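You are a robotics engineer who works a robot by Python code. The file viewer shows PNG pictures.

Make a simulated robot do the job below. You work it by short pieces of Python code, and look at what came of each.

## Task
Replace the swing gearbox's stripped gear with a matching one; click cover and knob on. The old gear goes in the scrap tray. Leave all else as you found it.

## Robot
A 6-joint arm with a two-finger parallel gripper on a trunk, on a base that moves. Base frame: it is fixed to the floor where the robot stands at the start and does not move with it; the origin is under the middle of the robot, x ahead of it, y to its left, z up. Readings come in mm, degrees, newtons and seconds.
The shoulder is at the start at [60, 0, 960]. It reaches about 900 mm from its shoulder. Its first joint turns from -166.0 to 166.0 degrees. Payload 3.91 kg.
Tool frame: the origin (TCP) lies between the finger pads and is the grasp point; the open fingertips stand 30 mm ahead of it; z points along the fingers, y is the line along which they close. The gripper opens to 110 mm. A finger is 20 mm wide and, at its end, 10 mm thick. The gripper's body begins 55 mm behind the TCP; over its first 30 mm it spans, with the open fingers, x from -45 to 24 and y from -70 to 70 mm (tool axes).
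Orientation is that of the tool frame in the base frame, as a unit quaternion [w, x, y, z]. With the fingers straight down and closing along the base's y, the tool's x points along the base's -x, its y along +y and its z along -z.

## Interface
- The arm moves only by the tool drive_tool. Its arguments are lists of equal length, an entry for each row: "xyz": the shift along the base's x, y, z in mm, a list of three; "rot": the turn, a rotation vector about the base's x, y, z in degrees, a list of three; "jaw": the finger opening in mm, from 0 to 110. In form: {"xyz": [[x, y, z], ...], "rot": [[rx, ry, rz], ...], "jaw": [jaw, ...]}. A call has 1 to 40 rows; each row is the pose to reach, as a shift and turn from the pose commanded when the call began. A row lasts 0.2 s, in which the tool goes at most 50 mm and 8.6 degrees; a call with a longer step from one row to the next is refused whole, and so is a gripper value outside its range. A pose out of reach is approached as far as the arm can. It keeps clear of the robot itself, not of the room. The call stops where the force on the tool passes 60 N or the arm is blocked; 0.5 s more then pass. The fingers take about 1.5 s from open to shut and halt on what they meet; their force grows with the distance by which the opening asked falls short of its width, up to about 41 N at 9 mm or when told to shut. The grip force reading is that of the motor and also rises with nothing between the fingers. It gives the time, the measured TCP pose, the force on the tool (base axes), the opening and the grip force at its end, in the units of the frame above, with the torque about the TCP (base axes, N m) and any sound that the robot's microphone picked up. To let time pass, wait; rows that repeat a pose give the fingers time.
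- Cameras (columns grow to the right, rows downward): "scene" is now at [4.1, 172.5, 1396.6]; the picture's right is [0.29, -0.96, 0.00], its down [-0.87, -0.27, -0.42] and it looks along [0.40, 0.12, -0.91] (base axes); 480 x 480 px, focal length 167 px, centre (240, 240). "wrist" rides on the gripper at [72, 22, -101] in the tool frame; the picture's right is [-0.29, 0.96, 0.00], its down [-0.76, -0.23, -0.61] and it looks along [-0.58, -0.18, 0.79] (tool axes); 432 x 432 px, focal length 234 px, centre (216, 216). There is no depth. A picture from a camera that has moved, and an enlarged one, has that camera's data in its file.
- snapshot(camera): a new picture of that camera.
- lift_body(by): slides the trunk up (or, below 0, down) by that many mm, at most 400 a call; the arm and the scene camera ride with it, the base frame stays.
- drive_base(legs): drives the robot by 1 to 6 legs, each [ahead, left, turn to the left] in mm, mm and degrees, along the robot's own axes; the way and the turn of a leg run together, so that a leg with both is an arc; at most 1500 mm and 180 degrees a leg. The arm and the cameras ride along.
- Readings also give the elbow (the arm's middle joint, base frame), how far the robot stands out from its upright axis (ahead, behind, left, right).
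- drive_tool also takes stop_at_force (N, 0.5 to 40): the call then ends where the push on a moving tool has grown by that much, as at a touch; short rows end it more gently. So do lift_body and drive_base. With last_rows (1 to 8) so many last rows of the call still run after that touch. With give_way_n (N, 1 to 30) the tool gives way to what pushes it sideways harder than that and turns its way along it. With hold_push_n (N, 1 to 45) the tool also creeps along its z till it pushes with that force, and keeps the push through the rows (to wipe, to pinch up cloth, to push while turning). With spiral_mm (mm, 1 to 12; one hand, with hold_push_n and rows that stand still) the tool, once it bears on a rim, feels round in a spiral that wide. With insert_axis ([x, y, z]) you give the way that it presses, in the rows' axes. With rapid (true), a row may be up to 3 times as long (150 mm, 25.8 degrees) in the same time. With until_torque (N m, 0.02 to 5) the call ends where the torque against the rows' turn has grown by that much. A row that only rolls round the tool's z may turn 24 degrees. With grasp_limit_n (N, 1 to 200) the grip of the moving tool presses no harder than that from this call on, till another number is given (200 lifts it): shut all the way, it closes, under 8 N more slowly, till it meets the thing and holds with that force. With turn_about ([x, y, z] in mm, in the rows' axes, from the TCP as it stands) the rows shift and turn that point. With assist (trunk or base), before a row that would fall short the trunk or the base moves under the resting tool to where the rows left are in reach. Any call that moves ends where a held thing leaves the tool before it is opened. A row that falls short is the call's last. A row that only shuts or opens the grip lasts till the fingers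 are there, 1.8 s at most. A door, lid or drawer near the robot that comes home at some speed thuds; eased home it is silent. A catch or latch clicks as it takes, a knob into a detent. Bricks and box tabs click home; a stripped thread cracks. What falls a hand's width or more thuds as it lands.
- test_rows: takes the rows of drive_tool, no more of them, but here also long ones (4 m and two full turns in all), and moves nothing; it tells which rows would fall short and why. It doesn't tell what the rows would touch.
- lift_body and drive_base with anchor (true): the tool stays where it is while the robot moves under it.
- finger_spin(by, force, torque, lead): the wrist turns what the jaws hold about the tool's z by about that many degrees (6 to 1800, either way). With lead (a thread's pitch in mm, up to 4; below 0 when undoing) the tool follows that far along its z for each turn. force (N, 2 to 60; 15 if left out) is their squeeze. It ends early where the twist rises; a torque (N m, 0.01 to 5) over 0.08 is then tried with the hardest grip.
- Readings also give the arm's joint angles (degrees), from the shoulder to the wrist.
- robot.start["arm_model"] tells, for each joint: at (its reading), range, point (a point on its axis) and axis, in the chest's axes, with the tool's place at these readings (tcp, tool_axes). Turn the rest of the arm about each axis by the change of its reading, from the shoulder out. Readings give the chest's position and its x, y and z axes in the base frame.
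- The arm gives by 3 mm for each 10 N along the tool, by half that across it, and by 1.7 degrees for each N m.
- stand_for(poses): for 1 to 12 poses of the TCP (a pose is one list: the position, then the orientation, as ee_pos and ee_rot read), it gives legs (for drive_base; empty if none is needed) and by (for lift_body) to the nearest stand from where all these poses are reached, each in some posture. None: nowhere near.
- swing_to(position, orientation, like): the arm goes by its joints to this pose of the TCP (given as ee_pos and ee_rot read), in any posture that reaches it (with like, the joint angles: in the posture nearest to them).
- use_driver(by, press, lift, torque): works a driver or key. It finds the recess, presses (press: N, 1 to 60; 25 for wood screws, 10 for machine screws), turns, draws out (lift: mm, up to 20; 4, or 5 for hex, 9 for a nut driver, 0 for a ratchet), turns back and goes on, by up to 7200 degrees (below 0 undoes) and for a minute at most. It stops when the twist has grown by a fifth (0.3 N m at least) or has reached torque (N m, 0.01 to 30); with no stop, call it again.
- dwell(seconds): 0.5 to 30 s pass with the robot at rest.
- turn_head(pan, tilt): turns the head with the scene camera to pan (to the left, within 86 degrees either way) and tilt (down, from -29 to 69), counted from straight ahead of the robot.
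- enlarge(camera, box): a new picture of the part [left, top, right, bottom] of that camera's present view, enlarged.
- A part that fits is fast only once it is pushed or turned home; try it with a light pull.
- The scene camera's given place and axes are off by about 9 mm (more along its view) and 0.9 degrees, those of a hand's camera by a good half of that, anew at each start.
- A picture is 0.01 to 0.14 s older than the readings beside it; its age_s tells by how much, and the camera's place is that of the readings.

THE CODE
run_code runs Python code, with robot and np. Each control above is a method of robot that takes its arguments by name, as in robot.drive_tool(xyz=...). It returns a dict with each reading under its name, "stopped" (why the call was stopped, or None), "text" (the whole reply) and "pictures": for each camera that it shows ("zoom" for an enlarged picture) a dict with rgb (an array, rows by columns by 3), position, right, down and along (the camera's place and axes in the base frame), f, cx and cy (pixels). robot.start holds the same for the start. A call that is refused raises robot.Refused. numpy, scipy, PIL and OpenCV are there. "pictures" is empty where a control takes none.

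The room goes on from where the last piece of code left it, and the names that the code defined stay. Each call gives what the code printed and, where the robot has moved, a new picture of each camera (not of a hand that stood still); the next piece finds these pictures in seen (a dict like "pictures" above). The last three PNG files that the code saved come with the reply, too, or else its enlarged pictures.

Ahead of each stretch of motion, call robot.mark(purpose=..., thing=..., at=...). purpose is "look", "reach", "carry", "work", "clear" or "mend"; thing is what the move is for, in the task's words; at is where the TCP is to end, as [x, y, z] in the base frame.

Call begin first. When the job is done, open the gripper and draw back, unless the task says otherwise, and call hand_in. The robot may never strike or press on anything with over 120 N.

Request:
begin()

```text
The code runs in /workdir/runs/start0.
time_s: 0.0
ee_pos: [499.6, -110.8, 1077.8]
ee_rot: [0.0, 0.0, 1.0, 0.0]
wrist_force: [0.0, -0.3, -0.1]
ft_torque: [-0.01, 0.0, 0.0]
grip_width: 110.1
gripper_force: 0.2
joint angles: [14.3, 23.3, 0.0, 65.6, 0.0, 91.1, -14.3]
elbow: [173.0, -29.5, 1306.0]
trunk travel left (down, up): [-400.0, 190.0]
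robot x, y, heading: [-3.1, -1.0, -0.0]
stands out: [547.0, 296.0, 296.0, 296.0]
chest position: [1.2, 0.5, 960.3]
chest axes: [[1.0, 0.0, -0.0006], [0.0, 1.0, -0.0002], [0.0006, 0.0002, 1.0]]
head pan, tilt: [17.0, 64.9]
at 0 s; pictures: scene, wrist
```

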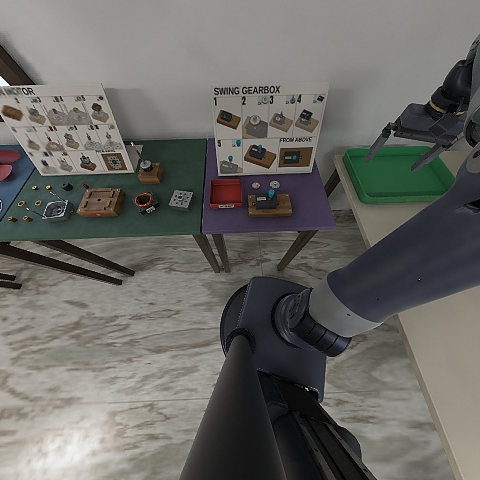

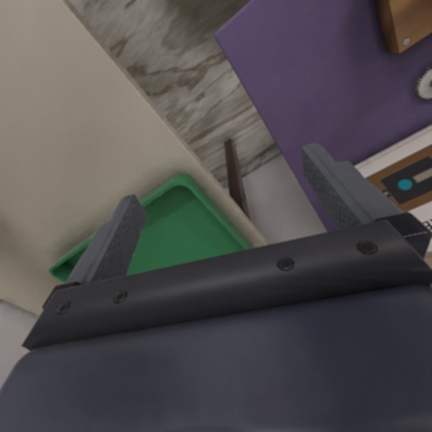

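```python
from PIL import Image
import cv2
print(robot.start.keys())
print(robot.start['arm_model'])
def save(p,name,scale=1):
    im=Image.fromarray(p['rgb'])
    if scale!=1: im=im.resize((int(im.width*scale),int(im.height*scale)),Image.LANCZOS)
    im.save(name)
r=robot.enlarge(camera='scene',box=[205,78,335,182]); z=r['pictures']['zoom']; save(z,'a.png',2); print(z['rgb'].shape, {k:v for k,v in z.items() if k!='rgb'})
r=robot.enlarge(camera='scene',box=[205,160,305,240]); z=r['pictures']['zoom']; save(z,'b.png',2); print(z['rgb'].shape, {k:v for k,v in z.items() if k!='rgb'})
```

```text
dict_keys(['stopped', 'text', 'time_s', 'ee_pos', 'ee_rot', 'wrist_force', 'ft_torque', 'grip_width', 'gripper_force', 'joint angles', 'elbow', 'trunk travel left (down, up)', 'robot x, y, heading', 'stands out', 'chest position', 'chest axes', 'head pan, tilt', 'pictures', 'arm_model'])
{'at': [14.27, 23.28, 0.0, 65.6, 0.0, 91.12, -14.26], 'range': [[-164.0, 164.0], [-84.0, 118.0], [0.0, 0.0], [2.0, 152.0], [-164.0, 164.0], [-115.0, 115.0], [-172.0, 172.0]], 'point': [[59.5, -0.2, -165.4], [59.4, -0.2, 0.2], [101.2, -10.9, 100.5], [171.9, -29.0, 346.5], [276.7, -55.6, 318.6], [498.1, -111.9, 323.2], [498.1, -111.9, 253.2]], 'axis': [[0.0006, 0.0002, -1.0], [0.2465, 0.9691, 0.0004], [0.0, 0.0, 0.0], [0.2465, 0.9691, 0.0004], [0.969, -0.2464, 0.0201], [0.2465, 0.9691, 0.0003], [0.0006, 0.0002, -1.0]], 'slides': [False, False, False, False, False, False, False], 'tcp': [498.2, -111.9, 118.2], 'tool_axes': [[-1.0, 0.0001, -0.0006], [0.0001, 1.0, 0.0002], [0.0006, 0.0002, -1.0]]}
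(480, 480, 3) {'position': array([   4.1,  172.5, 1396.6]), 'right': array([ 0.293 , -0.9561,  0.    ]), 'down': array([-0.8663, -0.2655, -0.4232]), 'along': array([ 0.4046,  0.124 , -0.9061]), 'f': 615.4, 'cx': 129.2, 'cy': 646.2, 'age_s': 0.043}
(480, 480, 3) {'position': array([   4.1,  172.5, 1396.6]), 'right': array([ 0.293 , -0.9561,  0.    ]), 'down': array([-0.8663, -0.2655, -0.4232]), 'along': array([ 0.4046,  0.124 , -0.9061]), 'f': 800.0, 'cx': 168.0, 'cy': 432.0, 'age_s': 0.043}
at 0 s; pictures: a.png, b.png
```

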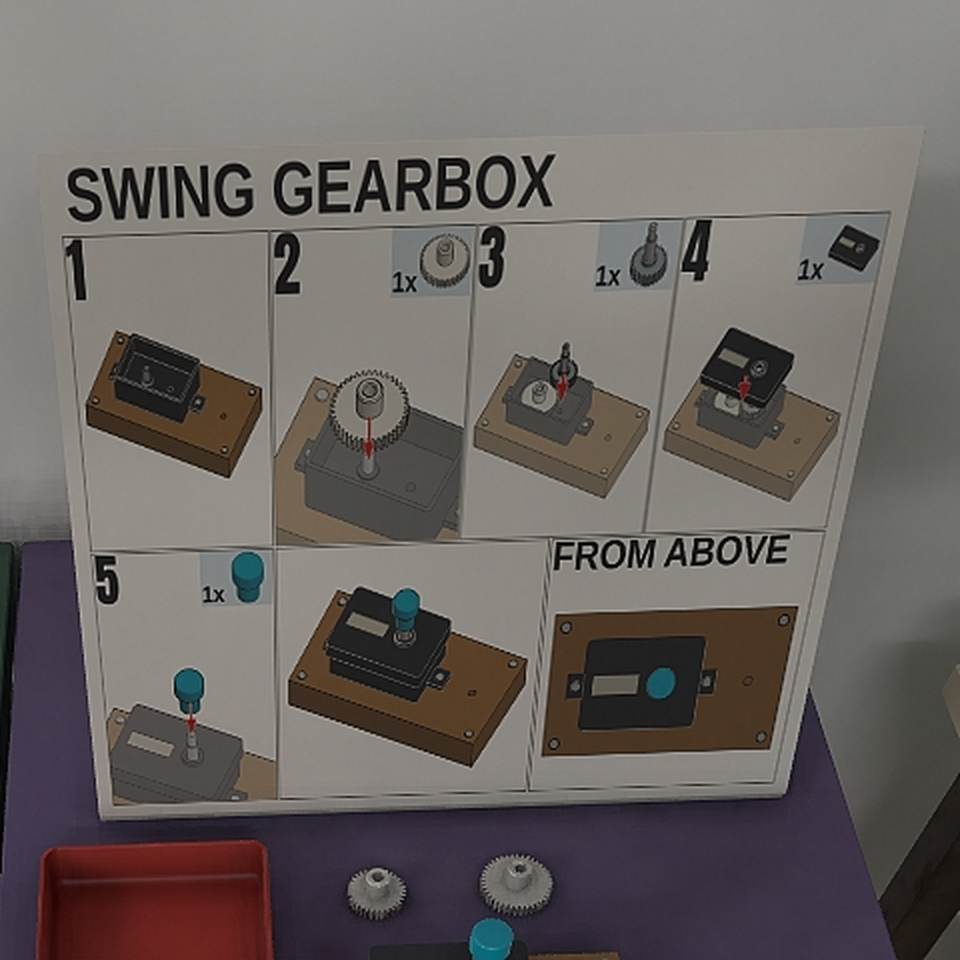

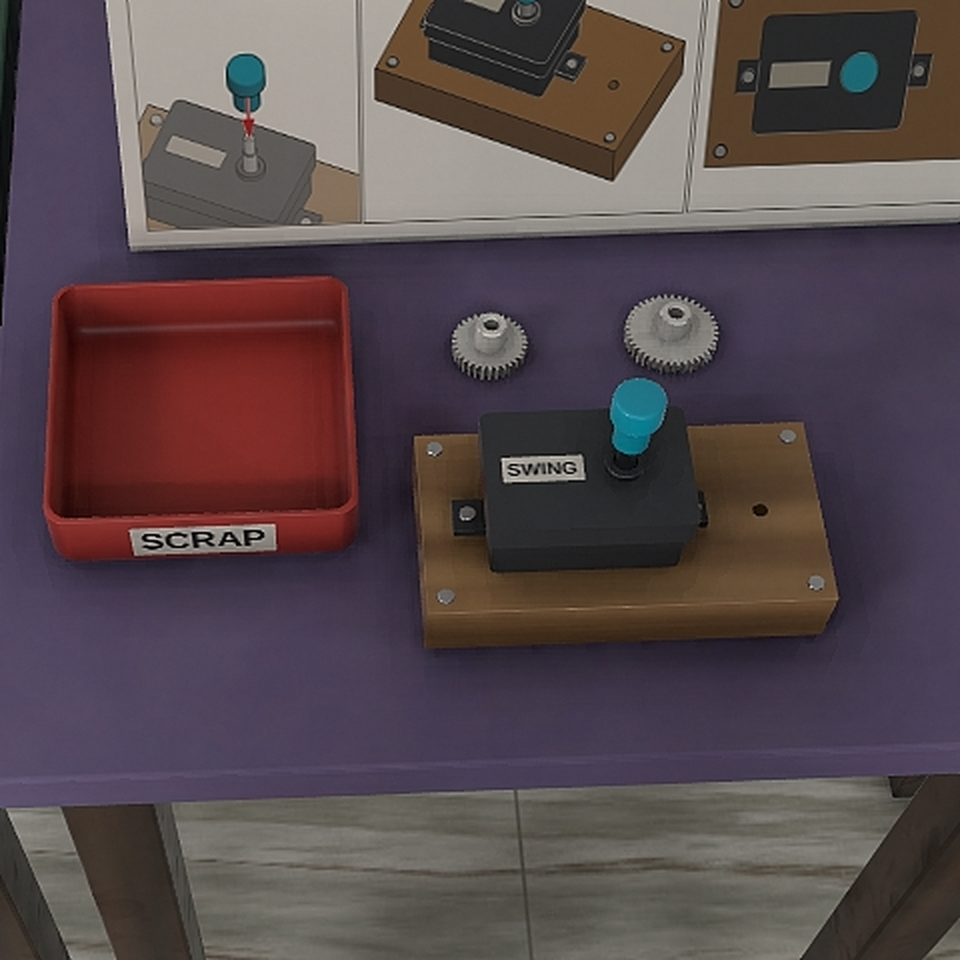

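```python
def zoom(cam,box,name,scale=2):
    r=robot.enlarge(camera=cam,box=box); z=r['pictures']['zoom']; save(z,name,scale); return z
z1=zoom('scene',[212,104,272,154],'a.png')
z2=zoom('scene',[266,102,326,152],'b.png')
z3=zoom('scene',[242,172,298,228],'c.png')
print(z3['rgb'].shape,{k:v for k,v in z3.items() if k!='rgb'})
```

```text
(480, 480, 3) {'position': array([   4.1,  172.5, 1396.6]), 'right': array([ 0.293 , -0.9561,  0.    ]), 'down': array([-0.8663, -0.2655, -0.4232]), 'along': array([ 0.4046,  0.124 , -0.9061]), 'f': 1428.5, 'cx': -17.1, 'cy': 582.9, 'age_s': 0.043}
at 0 s; pictures: a.png, b.png, c.png
```

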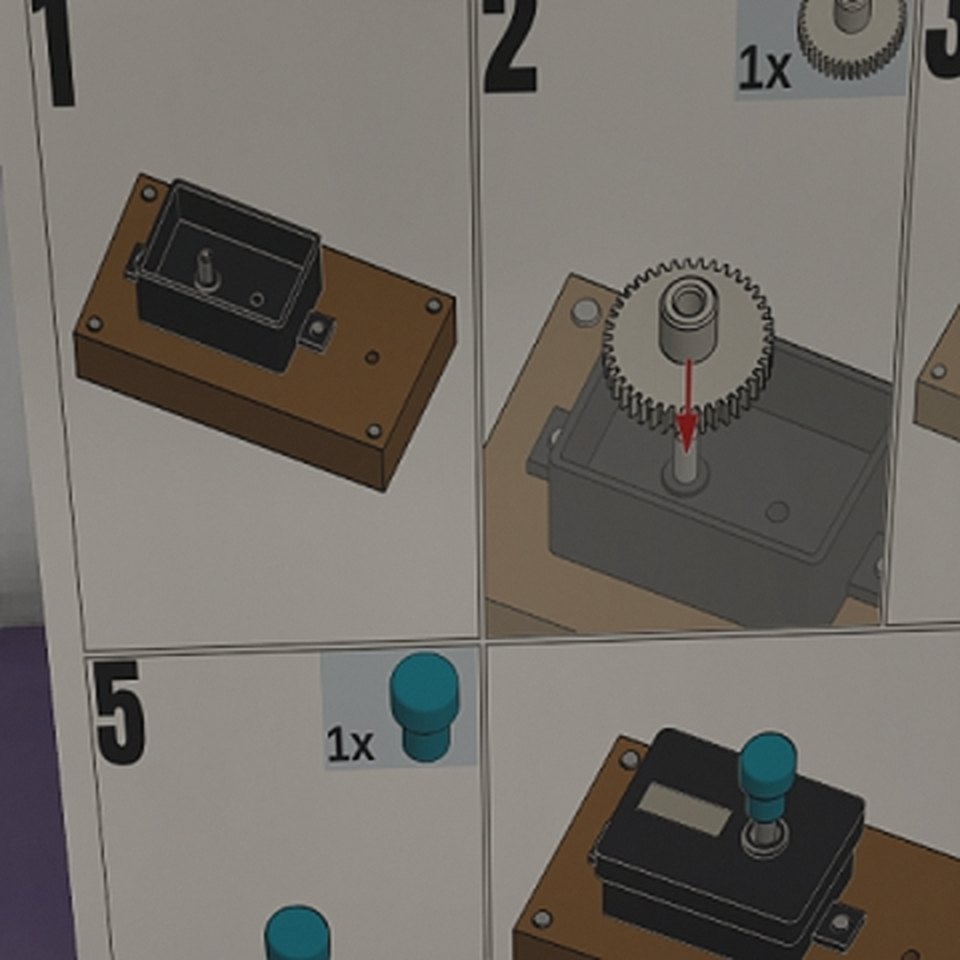

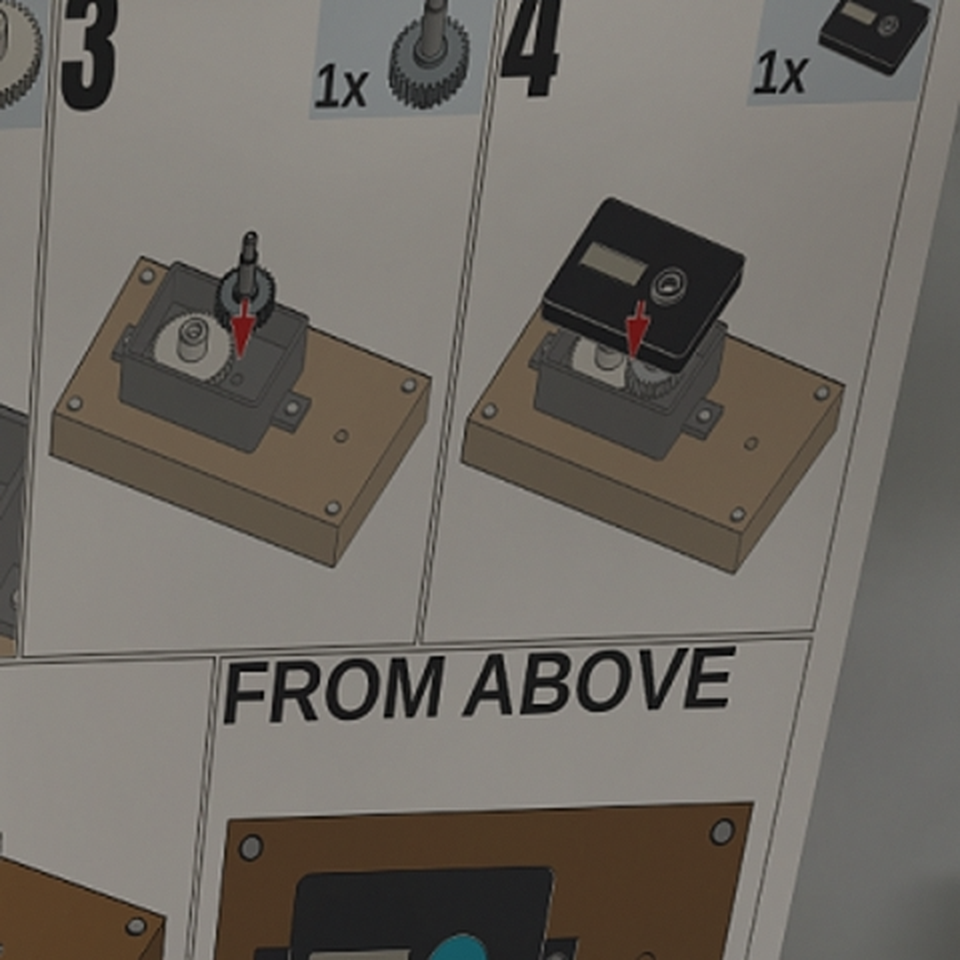

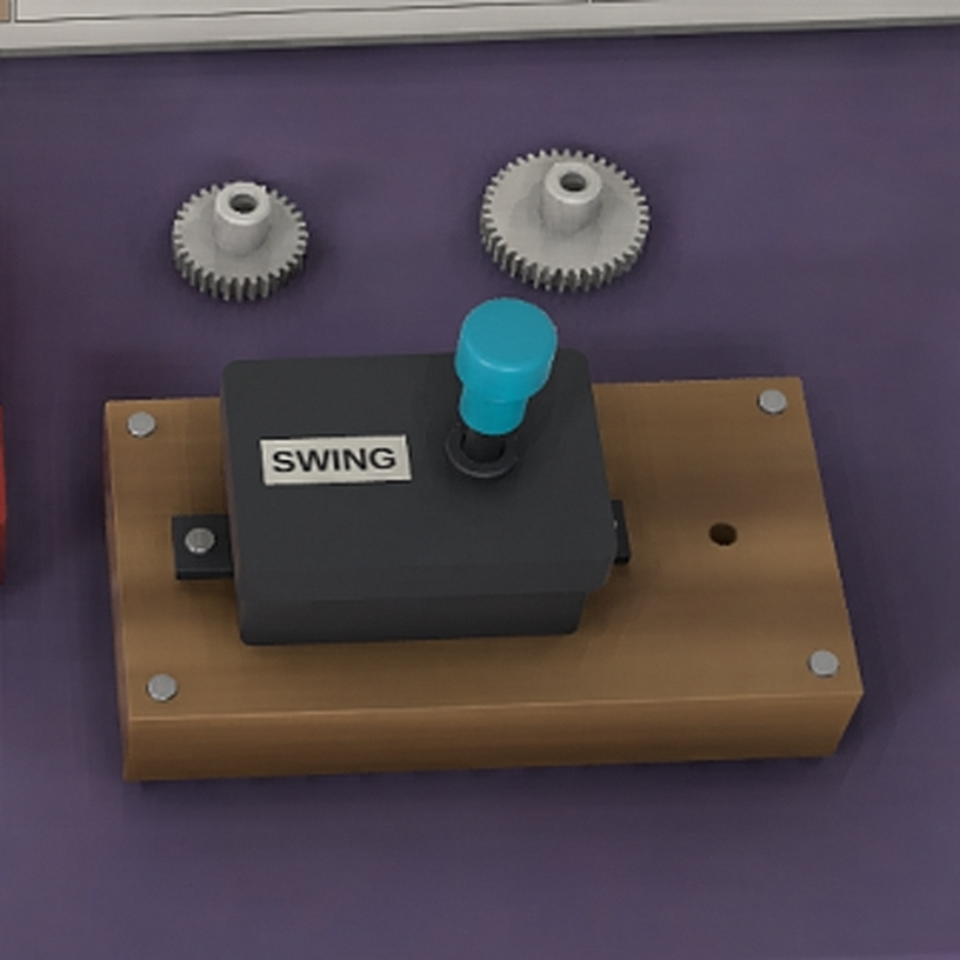

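```python
w0=zoom('wrist',[332,0,432,100],'a.png')
print(w0['rgb'].shape,{k:v for k,v in w0.items() if k!='rgb'})
w1=zoom('wrist',[180,0,432,252],'b.png')
print(w1['rgb'].shape,{k:v for k,v in w1.items() if k!='rgb'})
s1=zoom('scene',[190,130,350,290],'c.png')
print({k:v for k,v in s1.items() if k!='rgb'})
print({k:v for k,v in robot.start['pictures']['wrist'].items() if k!='rgb'})
print({k:v for k,v in robot.start['pictures']['scene'].items() if k!='rgb'})
```

```text
(432, 432, 3) {'position': array([ 427.4,  -87.4, 1178.2]), 'right': array([ 2.909e-01,  9.567e-01, -4.000e-04]), 'down': array([ 0.7594, -0.2306,  0.6083]), 'along': array([ 0.5819, -0.1773, -0.7937]), 'f': 1012.6, 'cx': -501.1, 'cy': 933.1, 'age_s': 0.042}
(432, 432, 3) {'position': array([ 427.4,  -87.4, 1178.2]), 'right': array([ 2.909e-01,  9.567e-01, -4.000e-04]), 'down': array([ 0.7594, -0.2306,  0.6083]), 'along': array([ 0.5819, -0.1773, -0.7937]), 'f': 401.8, 'cx': 61.7, 'cy': 370.3, 'age_s': 0.042}
{'position': array([   4.1,  172.5, 1396.6]), 'right': array([ 0.293 , -0.9561,  0.    ]), 'down': array([-0.8663, -0.2655, -0.4232]), 'along': array([ 0.4046,  0.124 , -0.9061]), 'f': 500.0, 'cx': 150.0, 'cy': 330.0, 'age_s': 0.043}
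{'position': array([ 427.4,  -87.4, 1178.2]), 'right': array([ 2.909e-01,  9.567e-01, -4.000e-04]), 'down': array([ 0.7594, -0.2306,  0.6083]), 'along': array([ 0.5819, -0.1773, -0.7937]), 'f': 234.4, 'cx': 216.0, 'cy': 216.0, 'age_s': 0.042}
{'position': array([   4.1,  172.5, 1396.6]), 'right': array([ 0.293 , -0.9561,  0.    ]), 'down': array([-0.8663, -0.2655, -0.4232]), 'along': array([ 0.4046,  0.124 , -0.9061]), 'f': 166.7, 'cx': 240.0, 'cy': 240.0, 'age_s': 0.043}
at 0 s; pictures: a.png, b.png, c.png
```

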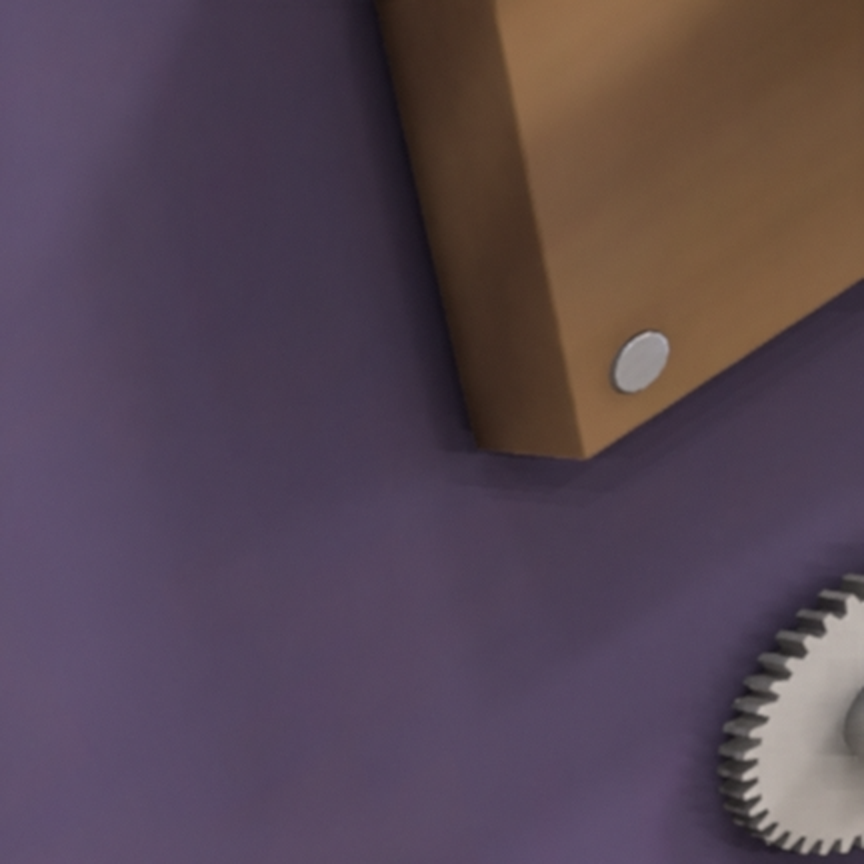

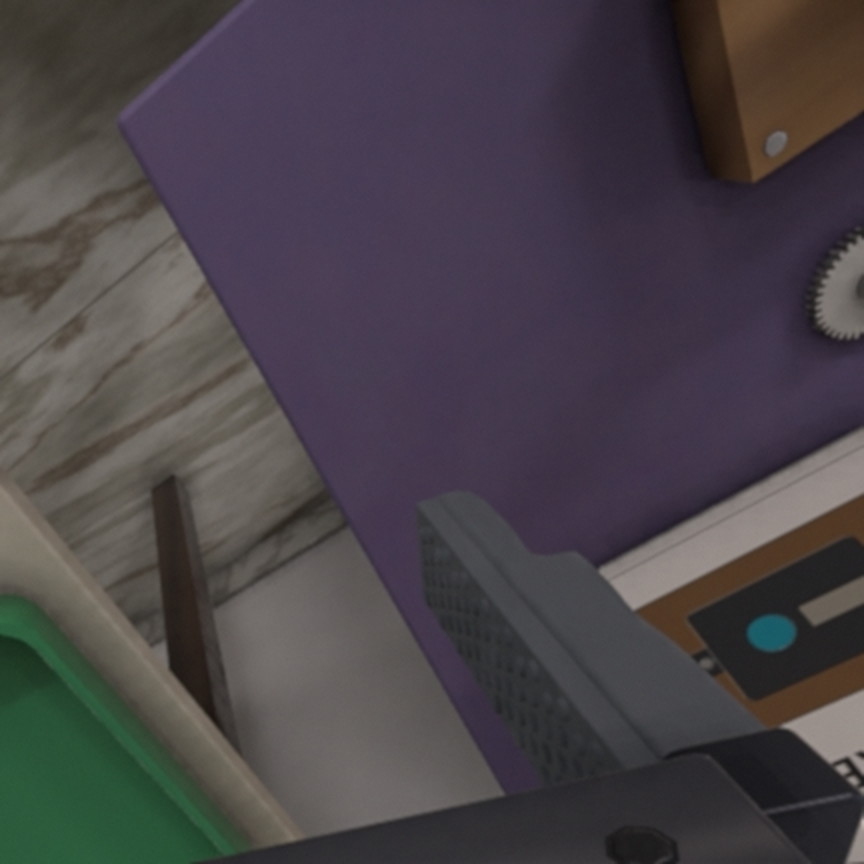

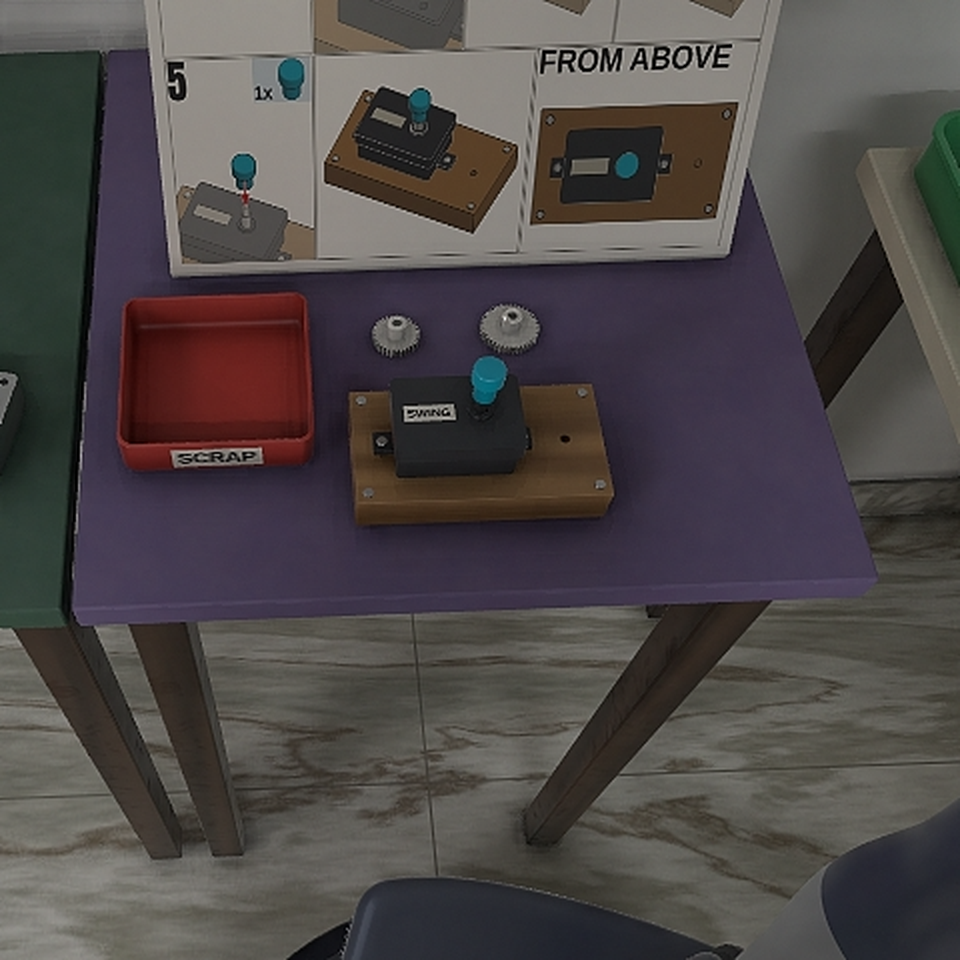

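```python
from scipy.spatial.transform import Rotation as Rot
np.set_printoptions(precision=2,suppress=True)
def ray(p,u,v,s=2):
    u=u/s; v=v/s
    d=p['along']+p['right']*(u-p['cx'])/p['f']+p['down']*(v-p['cy'])/p['f']
    return np.array(p['position'],float), d/np.linalg.norm(d)
def tri(rays):
    A=np.zeros((3,3));b=np.zeros(3)
    for o,d in rays:
        M=np.eye(3)-np.outer(d,d);A+=M;b+=M@o
    x=np.linalg.solve(A,b)
    return x,[float(np.linalg.norm(np.cross(x-o,d))) for o,d in rays]
def onz(p,u,v,z,s=2):
    o,d=ray(p,u,v,s); return o+d*(z-o[2])/d[2]
def proj(p,X,s=2):
    q=np.array(X,float)-p['position']
    return np.array([p['cx']+p['f']*(q@p['right'])/(q@p['along']),p['cy']+p['f']*(q@p['down'])/(q@p['along'])])*s
print('nail FR',tri([ray(w0,641,362),ray(z3,772,401)]))
print('corner FR top',tri([ray(w0,585,458),ray(z3,801,377)]))
print('table corner',tri([ray(w1,120,121),ray(s1,877,576)]))
```

```text
nail FR (array([496.86, 119.01, 849.38]), [3.4048206271684798, 3.4048206271684003])
corner FR top (array([506.03, 113.64, 849.5 ]), [3.416982285847849, 3.4169822858479053])
table corner (array([425.23, -89.72, 830.57]), [1.5806623583798936, 1.580662358380088])
at 0 s; pictures: none, as the robot has not moved
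```

```python
zb=848
for n,(u,v) in dict(nFL=(141,424),nFR=(772,401),nNL=(162,687),nNR=(823,663),hole=(722,533),cFL=(106,402),cFR=(801,377),cNL=(130,717),cNR=(863,692),earL=(200,540),hbL=(243,643),hbR=(577,632)).items():
    print(n,onz(z3,u,v,zb))
def vert(p,u,v,xy,s=2):
    o,d=ray(p,u,v,s)
    t=((np.array(xy[:2])-o[:2])@d[:2])/(d[:2]@d[:2]); return o+t*d
print('block bottom NL',vert(z3,126,779,onz(z3,130,717,zb)),vert(z3,835,755,onz(z3,863,692,zb)))
# centre line from the ear screw to the hole
A=onz(z3,200,540,zb+4);B=onz(z3,722,533,zb)
def onplane(p,u,v,P,n,s=2):
    o,d=ray(p,u,v,s); return o+d*((P-o)@n)/(d@n)
e=(B-A);e[2]=0;e/=np.linalg.norm(e);n=np.cross([0,0,1],e);print(e,n,np.degrees(np.arctan2(n[1],n[0])))
for nm,(u,v) in dict(boss=(483,450),knobtop=(509,333),label=(336,460)).items(): print(nm,onplane(z3,u,v,B,n))
for z in (824,):
  for nm,(u,v) in dict(gL=(240,245),gR=(565,228)).items(): print(nm,onz(z3,u,v,z+4))
  for nm,(u,v) in dict(tNL=(128,470),tNR=(310,465),boardL=(172,277),boardR=(730,257),tabNL=(75,610),tabNR=(877,576),tabFL=(108,52)).items(): print(nm,onz(s1,u,v,z))
```

```text
nFL [450.23 265.04 848.  ]
nFR [501.75 120.79 848.  ]
nNL [378.45 240.05 848.  ]
nNR [429.57  95.89 848.  ]
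hole [459.28 125.05 848.  ]
cFL [454.19 274.93 848.  ]
cFR [511.12 115.37 848.  ]
cNL [368.38 244.87 848.  ]
cNR [424.31  85.73 848.  ]
earL [421.16 242.49 848.  ]
hbL [395.73 225.34 848.  ]
hbR [421.43 151.98 848.  ]
block bottom NL [368.46 244.47 822.09] [424.17  85.06 822.35]
[ 0.33 -0.94  0.  ] [ 0.94  0.33 -0.  ] 19.39174482689891
boss [438.63 183.73 881.32]
knobtop [438.37 184.45 919.73]
label [427.66 214.88 879.52]
gL [530.02 259.53 828.  ]
gR [560.27 180.38 828.  ]
tNL [363.88 407.52 824.  ]
tNR [404.89 288.06 824.  ]
boardL [541.97 440.38 824.  ]
boardR [688.92  32.28 824.  ]
tabNL [251.27 400.52 824.  ]
tabNR [429.29 -94.13 824.  ]
tabFL [776.39 586.42 824.  ]
at 0 s; pictures: none, as the robot has not moved
```

```python
def q2R(q): return Rot.from_quat([q[1],q[2],q[3],q[0]])
R0=q2R([0,0,1,0])
def Ryaw(y): return Rot.from_euler('z',y,degrees=True)*R0
last=robot.start; jaw_cmd=110.0
def pose(r=None):
    r=r or last
    return np.array(r['ee_pos'],float), q2R(r['ee_rot'])
def show(r):
    p,R=pose(r); e=(R*R0.inv()).as_euler('zyx',degrees=True)
    print('t',r['time_s'],'pos',p,'yaw/pitch/roll',e,'F',r['wrist_force'],'T',r['ft_torque'],'w',r['grip_width'],'gf',r['gripper_force'],'stopped',r['stopped'])
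    for l in r['text'].split('\n'):
        if not any(l.startswith(k) for k in ('time_s','ee_pos','ee_rot','wrist_force','ft_torque','grip_width','gripper_force','joint angles','elbow','trunk travel','robot x','stands out','chest','head pan')): print('   |',l)
def plan(wps,R=None,jaw=None,vmax=40,blend=25,jawspan=(0,1),rotspan=(0,1),nmin=2,start=None):
    """smooth rows through absolute waypoints, corners rounded"""
    p0,Rc=pose()
    if start is not None: p0=np.array(start,float)
    P=[p0]+[np.array(w,float) for w in wps]
    pts=[P[0]]
    for i in range(1,len(P)-1):
        a=P[i]-P[i-1];b=P[i+1]-P[i]
        la,lb=np.linalg.norm(a),np.linalg.norm(b)
        bl=blend[i-1] if hasattr(blend,'__len__') else blend
        ra=min(bl,la*(0.5 if i>1 else 0.99));rb=min(bl,lb*(0.5 if i<len(P)-2 else 0.99))
        s=P[i]-a/la*ra;e=P[i]+b/lb*rb
        for t in np.linspace(0,1,15): pts.append((1-t)**2*s+2*t*(1-t)*P[i]+t*t*e)
    pts.append(P[-1]);pts=np.array(pts)
    S=np.r_[0,np.cumsum(np.linalg.norm(np.diff(pts,axis=0),axis=1))];L=S[-1]
    rv=np.zeros(3) if R is None else (R*Rc.inv()).as_rotvec(degrees=True)
    n=int(max(nmin,np.ceil(L*1.5/vmax),np.ceil(np.linalg.norm(rv)*1.5/7.5/(rotspan[1]-rotspan[0]))))
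    n=min(n,40)
    t=np.arange(1,n+1)/n; s=3*t*t-2*t**3
    xyz=np.stack([np.interp(s*L,S,pts[:,k]) for k in range(3)],1)-p0
    fr=np.clip((s-rotspan[0])/(rotspan[1]-rotspan[0]),0,1)
    fj=np.clip((t-jawspan[0])/(jawspan[1]-jawspan[0]),0,1)
    j=jaw_cmd if jaw is None else jaw
    return dict(xyz=xyz.tolist(),rot=(fr[:,None]*rv).tolist(),jaw=(jaw_cmd+(j-jaw_cmd)*fj).tolist())
def run(rows,**kw):
    global last,jaw_cmd
    r=robot.drive_tool(**rows,**kw); last=r; jaw_cmd=rows['jaw'][-1]; show(r); return r
def go(wps,R=None,jaw=None,kw={},**k): return run(plan(wps,R,jaw,**k),**kw)
YAW=19.4
rows=plan([[438,184,1000]],Ryaw(YAW),45)
print(len(rows['xyz']))
print(robot.test_rows(**rows)['text'])
robot.mark(purpose='reach',thing='knob',at=[438,184,936])
r=run(rows)
print(r['text'])
```

```text
12
every row is in reach
t 3.4 pos [ 438.1  183.2 1000.8] yaw/pitch/roll [19.23  0.21 -0.15] F [0.4, 0.5, -0.6] T [0.0, 0.03, 0.01] w 45.1 gf 0.2 stopped None
   | joints allow a turn about the tool's z of: [160.0, -170.0]
time_s: 3.4
ee_pos: [438.1, 183.2, 1000.8]
ee_rot: [-0.002, -0.167, 0.986, -0.001]
wrist_force: [0.4, 0.5, -0.6]
ft_torque: [0.0, 0.03, 0.01]
grip_width: 45.1
gripper_force: 0.2
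joint angles: [-25.8, 20.6, 0.0, 82.4, 0.0, 77.0, 6.5]
elbow: [150.7, 45.5, 1311.0]
joints allow a turn about the tool's z of: [160.0, -170.0]
trunk travel left (down, up): [-400.0, 190.0]
robot x, y, heading: [-3.1, -1.0, -0.0]
stands out: [491.0, 296.0, 296.0, 296.0]
chest position: [0.2, 0.6, 959.8]
chest axes: [[1.0, 0.0, -0.0005], [0.0, 1.0, -0.0008], [0.0005, 0.0008, 1.0]]
head pan, tilt: [17.0, 64.9]
at 3 s; pictures: scene, wrist
```

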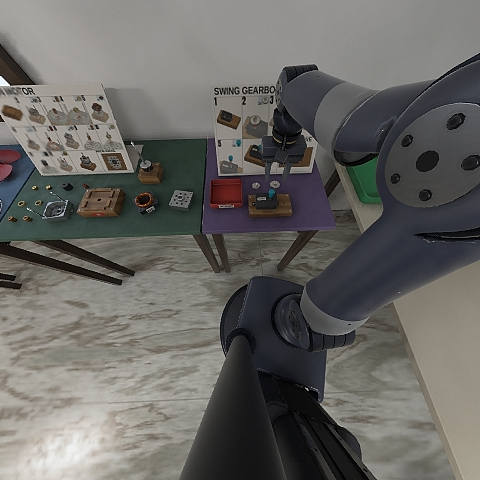

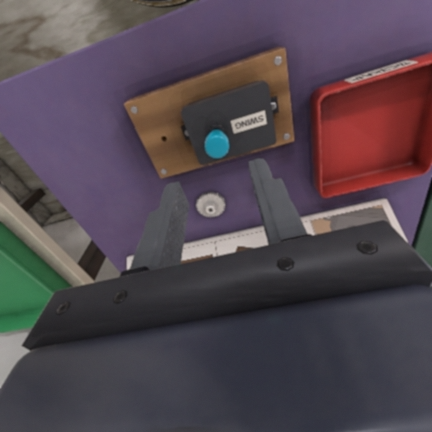

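```python
def Z(cam,box,name,scale=2):
    r=robot.enlarge(camera=cam,box=box); z=dict(r['pictures']['zoom']); z['tool']=pose(); z['cam']=cam; z['w']=last['grip_width']; save(z,name,scale); return z
for z in (w0,w1,z3,s1): z['tool']=pose(robot.start)
w0['cam']=w1['cam']='wrist'; z3['cam']=s1['cam']='scene'
w2=Z('wrist',[115,35,305,225],'a.png')
w3=Z('wrist',[150,140,294,284],'b.png')
s2=Z('scene',[240,145,320,225],'c.png')
print({k:v for k,v in s2.items() if k!='rgb'})
print({k:v for k,v in w2.items() if k!='rgb'})
```

```text
{'position': array([   3.9,  173.3, 1396.5]), 'right': array([ 0.29, -0.96,  0.  ]), 'down': array([-0.87, -0.27, -0.42]), 'along': array([ 0.4 ,  0.12, -0.91]), 'f': 1000.0, 'cx': 0.0, 'cy': 570.0, 'age_s': 0.017, 'tool': (array([ 438.1,  183.2, 1000.8]), Rotation.from_matrix(array([[-0.94, -0.33, -0.  ],
                            [-0.33,  0.94, -0.  ],
                            [ 0.  , -0.  , -1.  ]]))), 'cam': 'scene', 'w': 45.1}
{'position': array([ 364. ,  180.7, 1101.8]), 'right': array([-0.04,  1.  , -0.  ]), 'down': array([0.79, 0.04, 0.61]), 'along': array([ 0.61,  0.03, -0.79]), 'f': 532.9, 'cx': 229.6, 'cy': 411.5, 'age_s': 0.017, 'tool': (array([ 438.1,  183.2, 1000.8]), Rotation.from_matrix(array([[-0.94, -0.33, -0.  ],
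                            [-0.33,  0.94, -0.  ],
                            [ 0.  , -0.  , -1.  ]]))), 'cam': 'wrist', 'w': 45.1}
at 3 s; pictures: a.png, b.png, c.png
```

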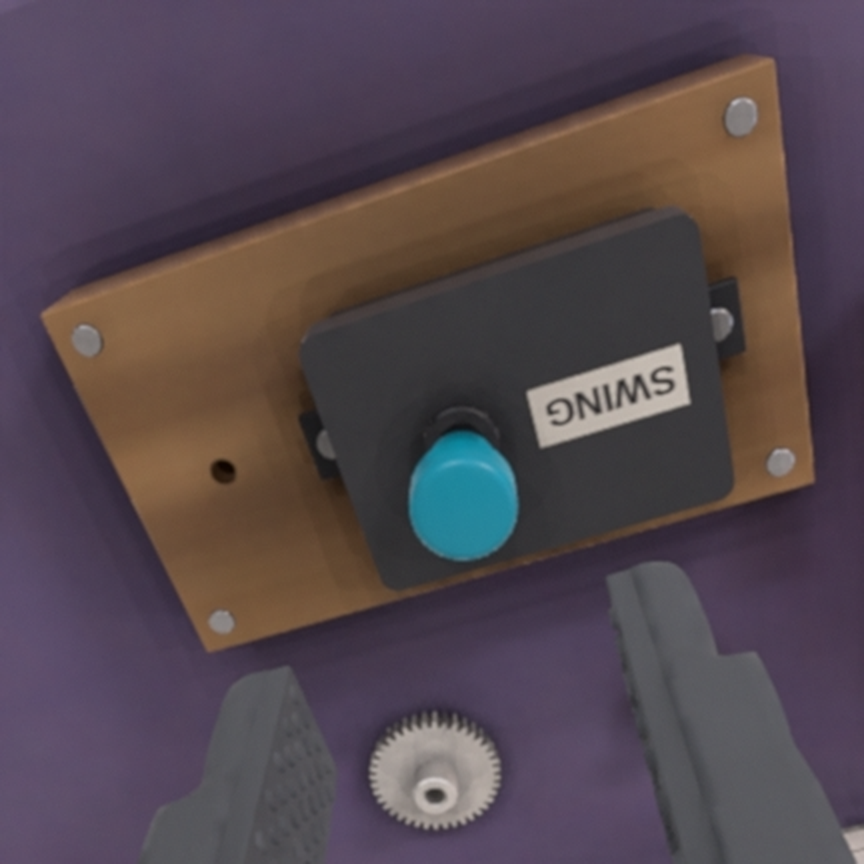

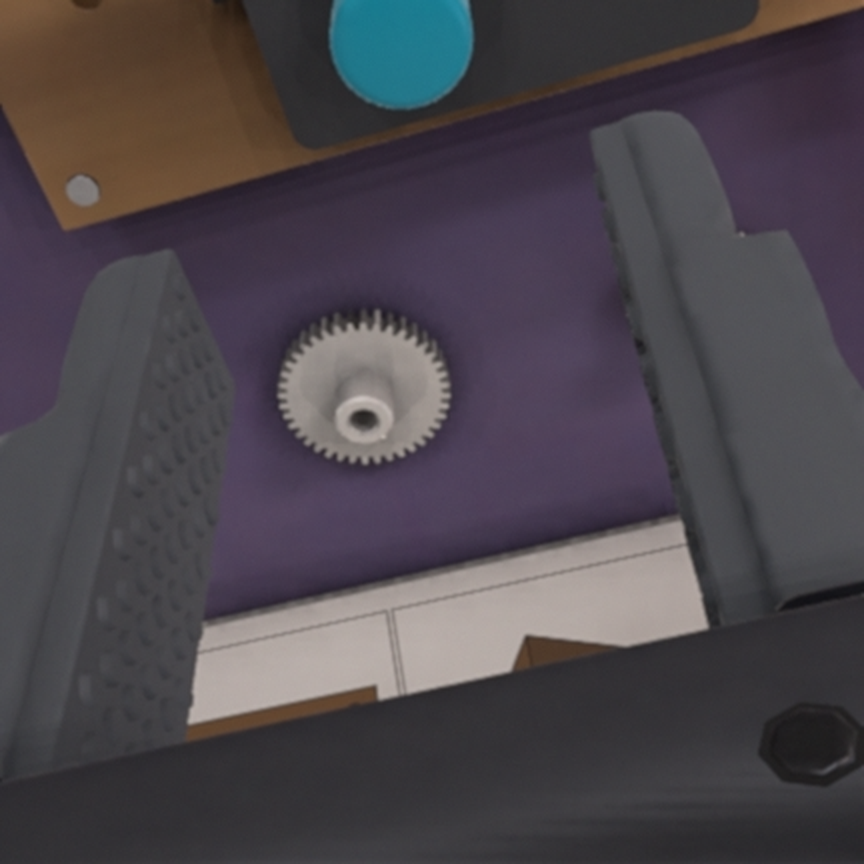

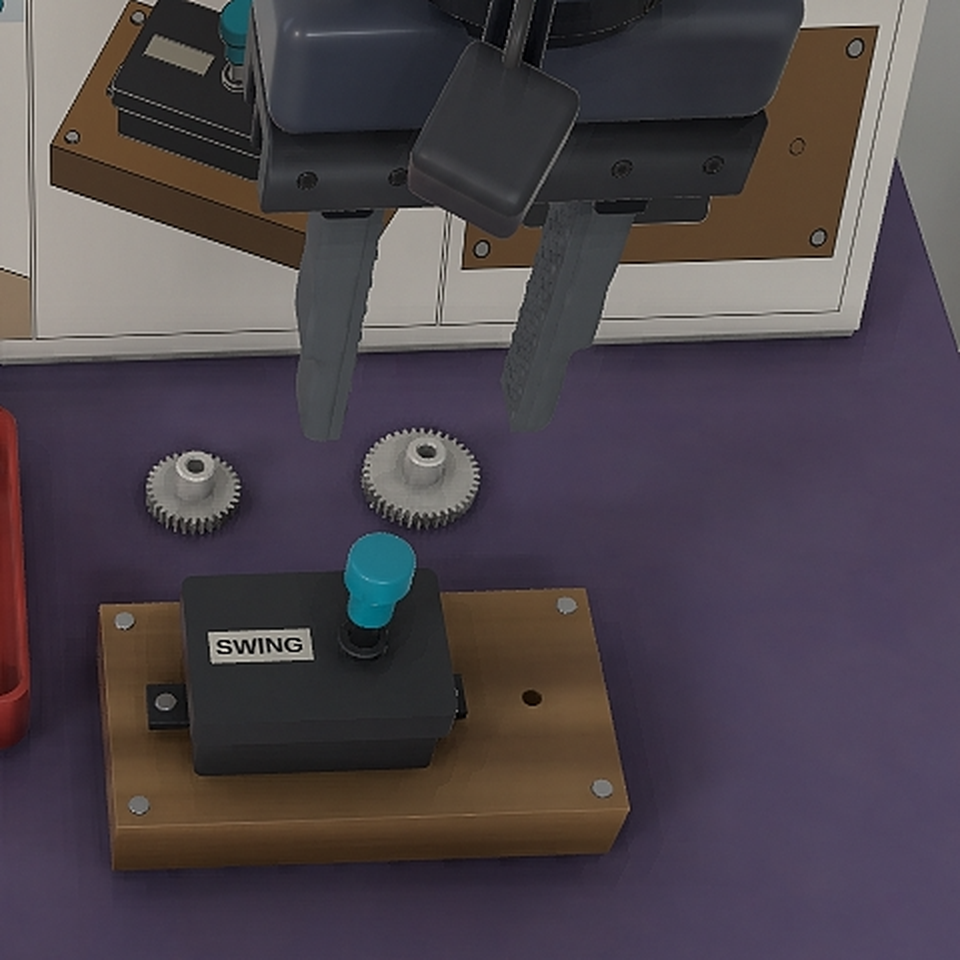

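```python
w4=Z('wrist',[40,250,150,360],'a.png')
w5=Z('wrist',[270,200,390,320],'b.png')
w6=Z('wrist',[165,145,275,255],'c.png')
```

```text
at 3 s; pictures: a.png, b.png, c.png
```

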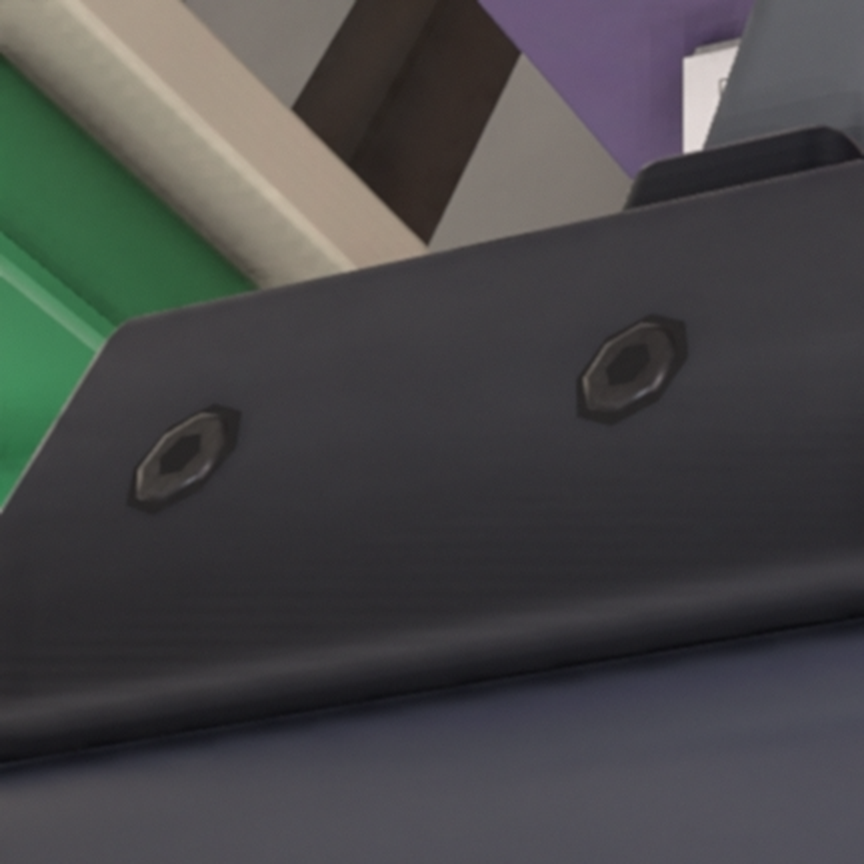

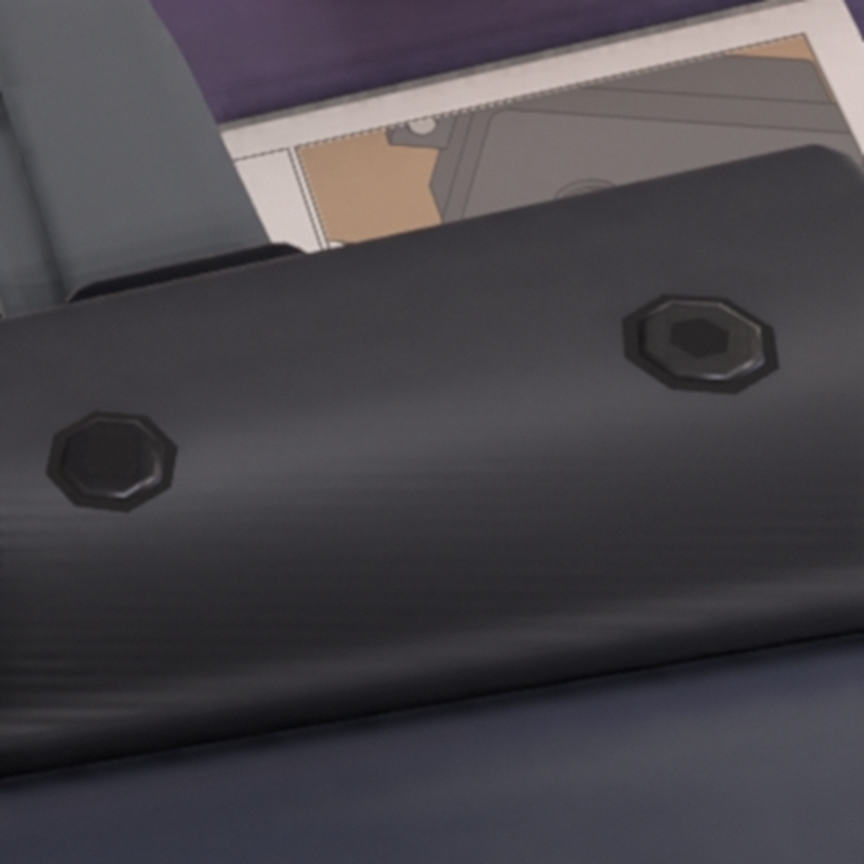

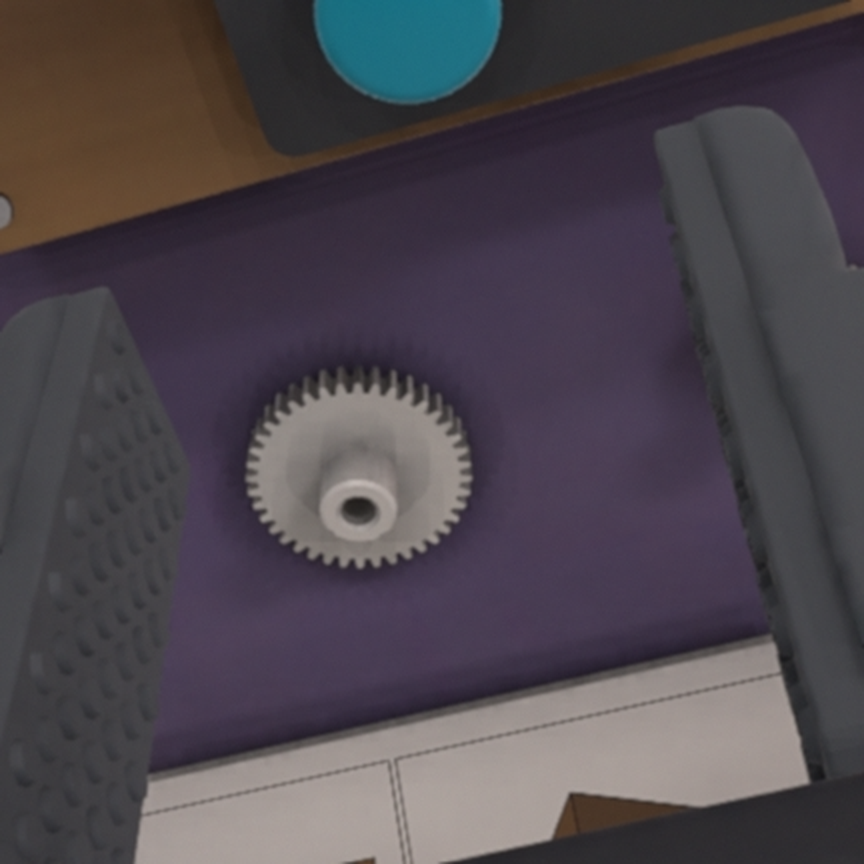

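```python
from scipy.optimize import least_squares
# corrected camera: offsets in the camera's own axes
def camM(p): return np.stack([p['right'],p['down'],p['along']],1)
CAL={'wrist':np.zeros(6),'scene':np.zeros(6)}
def corr(p,cal=None,dp=None):
    c=(cal or CAL)[p['cam']]
    M=camM(p); U,_,Vt=np.linalg.svd(M); M=U@Vt
    q=dict(p); q['position']=np.array(p['position'])+M@c[:3]
    M2=M@Rot.from_rotvec(c[3:],degrees=True).as_matrix()
    q['right'],q['down'],q['along']=M2.T
    return q
OBS=[] # (picture, name, u, v, sigma px)
def add(p,sig=1.5,**kw):
    for k,(u,v) in kw.items(): OBS.append((p,k,u,v,sig))
add(z3,nFL=(141,424),nFR=(772,401),nNL=(162,687),nNR=(823,663),hole=(722,533),cFL=(106,402),cFR=(801,377),cNL=(130,717),cNR=(863,692),lFL=(261,440),lFR=(406,435),lNR=(411,479),lNL=(265,485),gR=(573,182),gL=(243,203))
add(s2,nFL=(124,621),nFR=(567,605),nNL=(139,804),nNR=(602,788),hole=(531,697),gR=(426,451))
add(w2,nFL=(780,462),nFR=(221,622),nNL=(741,116),nNR=(87,340),hole=(223,471),cFL=(815,483),cFR=(207,652),cNL=(775,60),cNR=(42,315),lFL=(691,404),lFR=(539,448),lNR=(527,390),lNL=(681,344),gR=(435,794))
add(w6,gR=(358,509))
add(w0,3,nFR=(641,362),cFR=(585,458))
add(w1,3,tab=(120,121)); add(s1,2,tab=(877,576))
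add(s2,2,T_s1=(307,180),T_s2=(399,177),T_s3=(622,169),T_s4=(713,165))
add(w4,2,T_s4=(184,458),T_s3=(632,369)); add(w5,2,T_s2=(112,461),T_s1=(700,343))
add(w6,4,T_fRn=(106,287),T_fLn=(655,132),T_fRf=(190,467))
add(w1,3,T_fLn=(417,503))
add(s2,3,T_fLn=(339,438),T_fRn=(511,431))
def toolpt(name,T,p):
    a,b,sx,sz,fx,fz,fy=T; w=p.get('w',110.1)/2+fy
    return {'T_s1':[sx,a,sz],'T_s2':[sx,b,sz],'T_s3':[sx,-b,sz],'T_s4':[sx,-a,sz],'T_fRn':[fx,-w,fz],'T_fLn':[fx,w,fz],'T_fRf':[-fx,-w,fz],'T_fLf':[-fx,w,fz]}[name]
PTS={}
def solve(verbose=True):
    global CAL,PTS,TP
    names=sorted({o[1] for o in OBS if not o[1].startswith('T_')})
    names=[n for n in names if len({(o[0]['cam'],tuple(o[0]['position'])) for o in OBS if o[1]==n and o[0]['cam']=='wrist'})+any(o[1]==n and o[0]['cam']=='scene' for o in OBS)>=2]
    X0=[tri([ray(corr(o[0]),o[2],o[3]) for o in OBS if o[1]==n])[0] for n in names]
    keys=sorted({(o[0]['cam'],tuple(o[0]['position'])) for o in OBS})
    x0=np.r_[CAL['wrist'],CAL['scene'],[55,30,20,-62,9,30,0],np.ravel(X0),np.zeros(6*len(keys))]
    def res(x,ret=False):
        cal={'wrist':x[:6],'scene':x[6:12]};T=x[12:19];P=dict(zip(names,x[19:19+3*len(names)].reshape(-1,3)));D=dict(zip(keys,x[19+3*len(names):].reshape(-1,6)))
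        out=[];rep=[];cache={}
        for p,n,u,v,s in OBS:
            if not n.startswith('T_') and n not in P: continue
            if id(p) not in cache:
                q=corr(p,cal); d=D[(p['cam'],tuple(p['position']))]
                q2=dict(q);q2['position']=q['position']+d[:3];Rm=Rot.from_rotvec(d[3:],degrees=True).as_matrix()
                for k in('right','down','along'):q2[k]=Rm@q[k]
                cache[id(p)]=(q,q2)
            q,q2=cache[id(p)]
            if n.startswith('T_'):
                X=p['tool'][0]+p['tool'][1].apply(toolpt(n,T,p)); e=proj(q if p['cam']=='wrist' else q2,X)-(u,v)
            else: e=proj(q2,P[n])-(u,v)
            out+=list(e/s);rep.append((p['cam'],n,e))
        out+=list(x[:3]/3.5)+list(x[3:6]/0.4)+list(x[6:9]/7)+list(x[9:12]/0.7)
        out+=[(T[5]-30)/0.7,T[6]/0.5,(T[4]-9)/1.5]
        for d in D.values(): out+=list(d[:3]/0.3)+list(d[3:]/0.07)
        for g in (['nFL','nFR','nNL','nNR'],['cFL','cFR','cNL','cNR','hole'],['lFL','lFR','lNL','lNR']):
            zz=np.array([P[k][2] for k in g]); out+=list((zz-zz.mean())/0.1)
        for a,b,c,d in (['nFL','nFR','nNL','nNR'],['cFL','cFR','cNL','cNR']):
            out+=list((P[a]+P[d]-P[b]-P[c])/0.2)+[(np.linalg.norm(P[a]-P[d])-np.linalg.norm(P[b]-P[c]))/0.2]
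        if ret: return cal,T,P,rep
        return np.array(out)
    s=least_squares(res,x0,loss='soft_l1',f_scale=2)
    CAL,TP,PTS,rep=res(s.x,True)
    cov=np.linalg.inv(s.jac.T@s.jac); sd=np.sqrt(np.diag(cov))
    print('cost',s.cost,'\nCAL',CAL,'\nsd',sd[:12],'\nT',TP)
    if verbose:
        for i,n in enumerate(names): print(n,PTS[n],sd[19+3*i:22+3*i])
        for c,n,e in rep:
            if np.abs(e).max()>2.5: print('  res',c,n,e)
solve()
```

```text
cost 14.211479947743396 
CAL {'wrist': array([-1.52, -0.02, -4.07,  0.07,  0.05,  0.43]), 'scene': array([ 2.63, -4.71, 18.96, -0.38, -0.13,  0.56])} 
sd [0.41 0.78 1.23 0.24 0.15 0.07 1.77 2.59 2.3  0.25 0.17 0.14] 
T [ 45.63  25.04  22.04 -62.05   9.55  30.02   0.52]
cFL [451.27 271.88 844.65] [1.16 0.7  1.53]
cFR [503.89 116.64 844.66] [1.16 0.6  1.53]
cNL [367.36 243.43 844.66] [0.94 0.62 1.53]
cNR [419.98  88.23 844.65] [0.93 0.54 1.53]
gR [554.68 180.15 838.07] [2.62 0.66 3.12]
hole [453.98 126.01 844.66] [1.04 0.54 1.53]
lFL [425.06 230.77 875.96] [0.97 0.57 1.53]
lFR [435.31 200.16 875.96] [0.97 0.51 1.53]
lNL [413.48 226.85 875.96] [0.93 0.55 1.53]
lNR [423.68 196.56 875.96] [0.94 0.49 1.53]
nFL [446.44 262.14 845.29] [1.13 0.67 1.53]
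nFR [494.35 121.67 845.3 ] [1.14 0.57 1.53]
nNL [376.81 238.42 845.29] [0.95 0.59 1.53]
nNR [424.69  97.95 845.29] [0.94 0.52 1.53]
tab [423.31 -87.03 820.06] [1.39 1.12 2.72]
  res wrist T_fLn [-2.4   9.02]
at 3 s; pictures: none, as the robot has not moved
```

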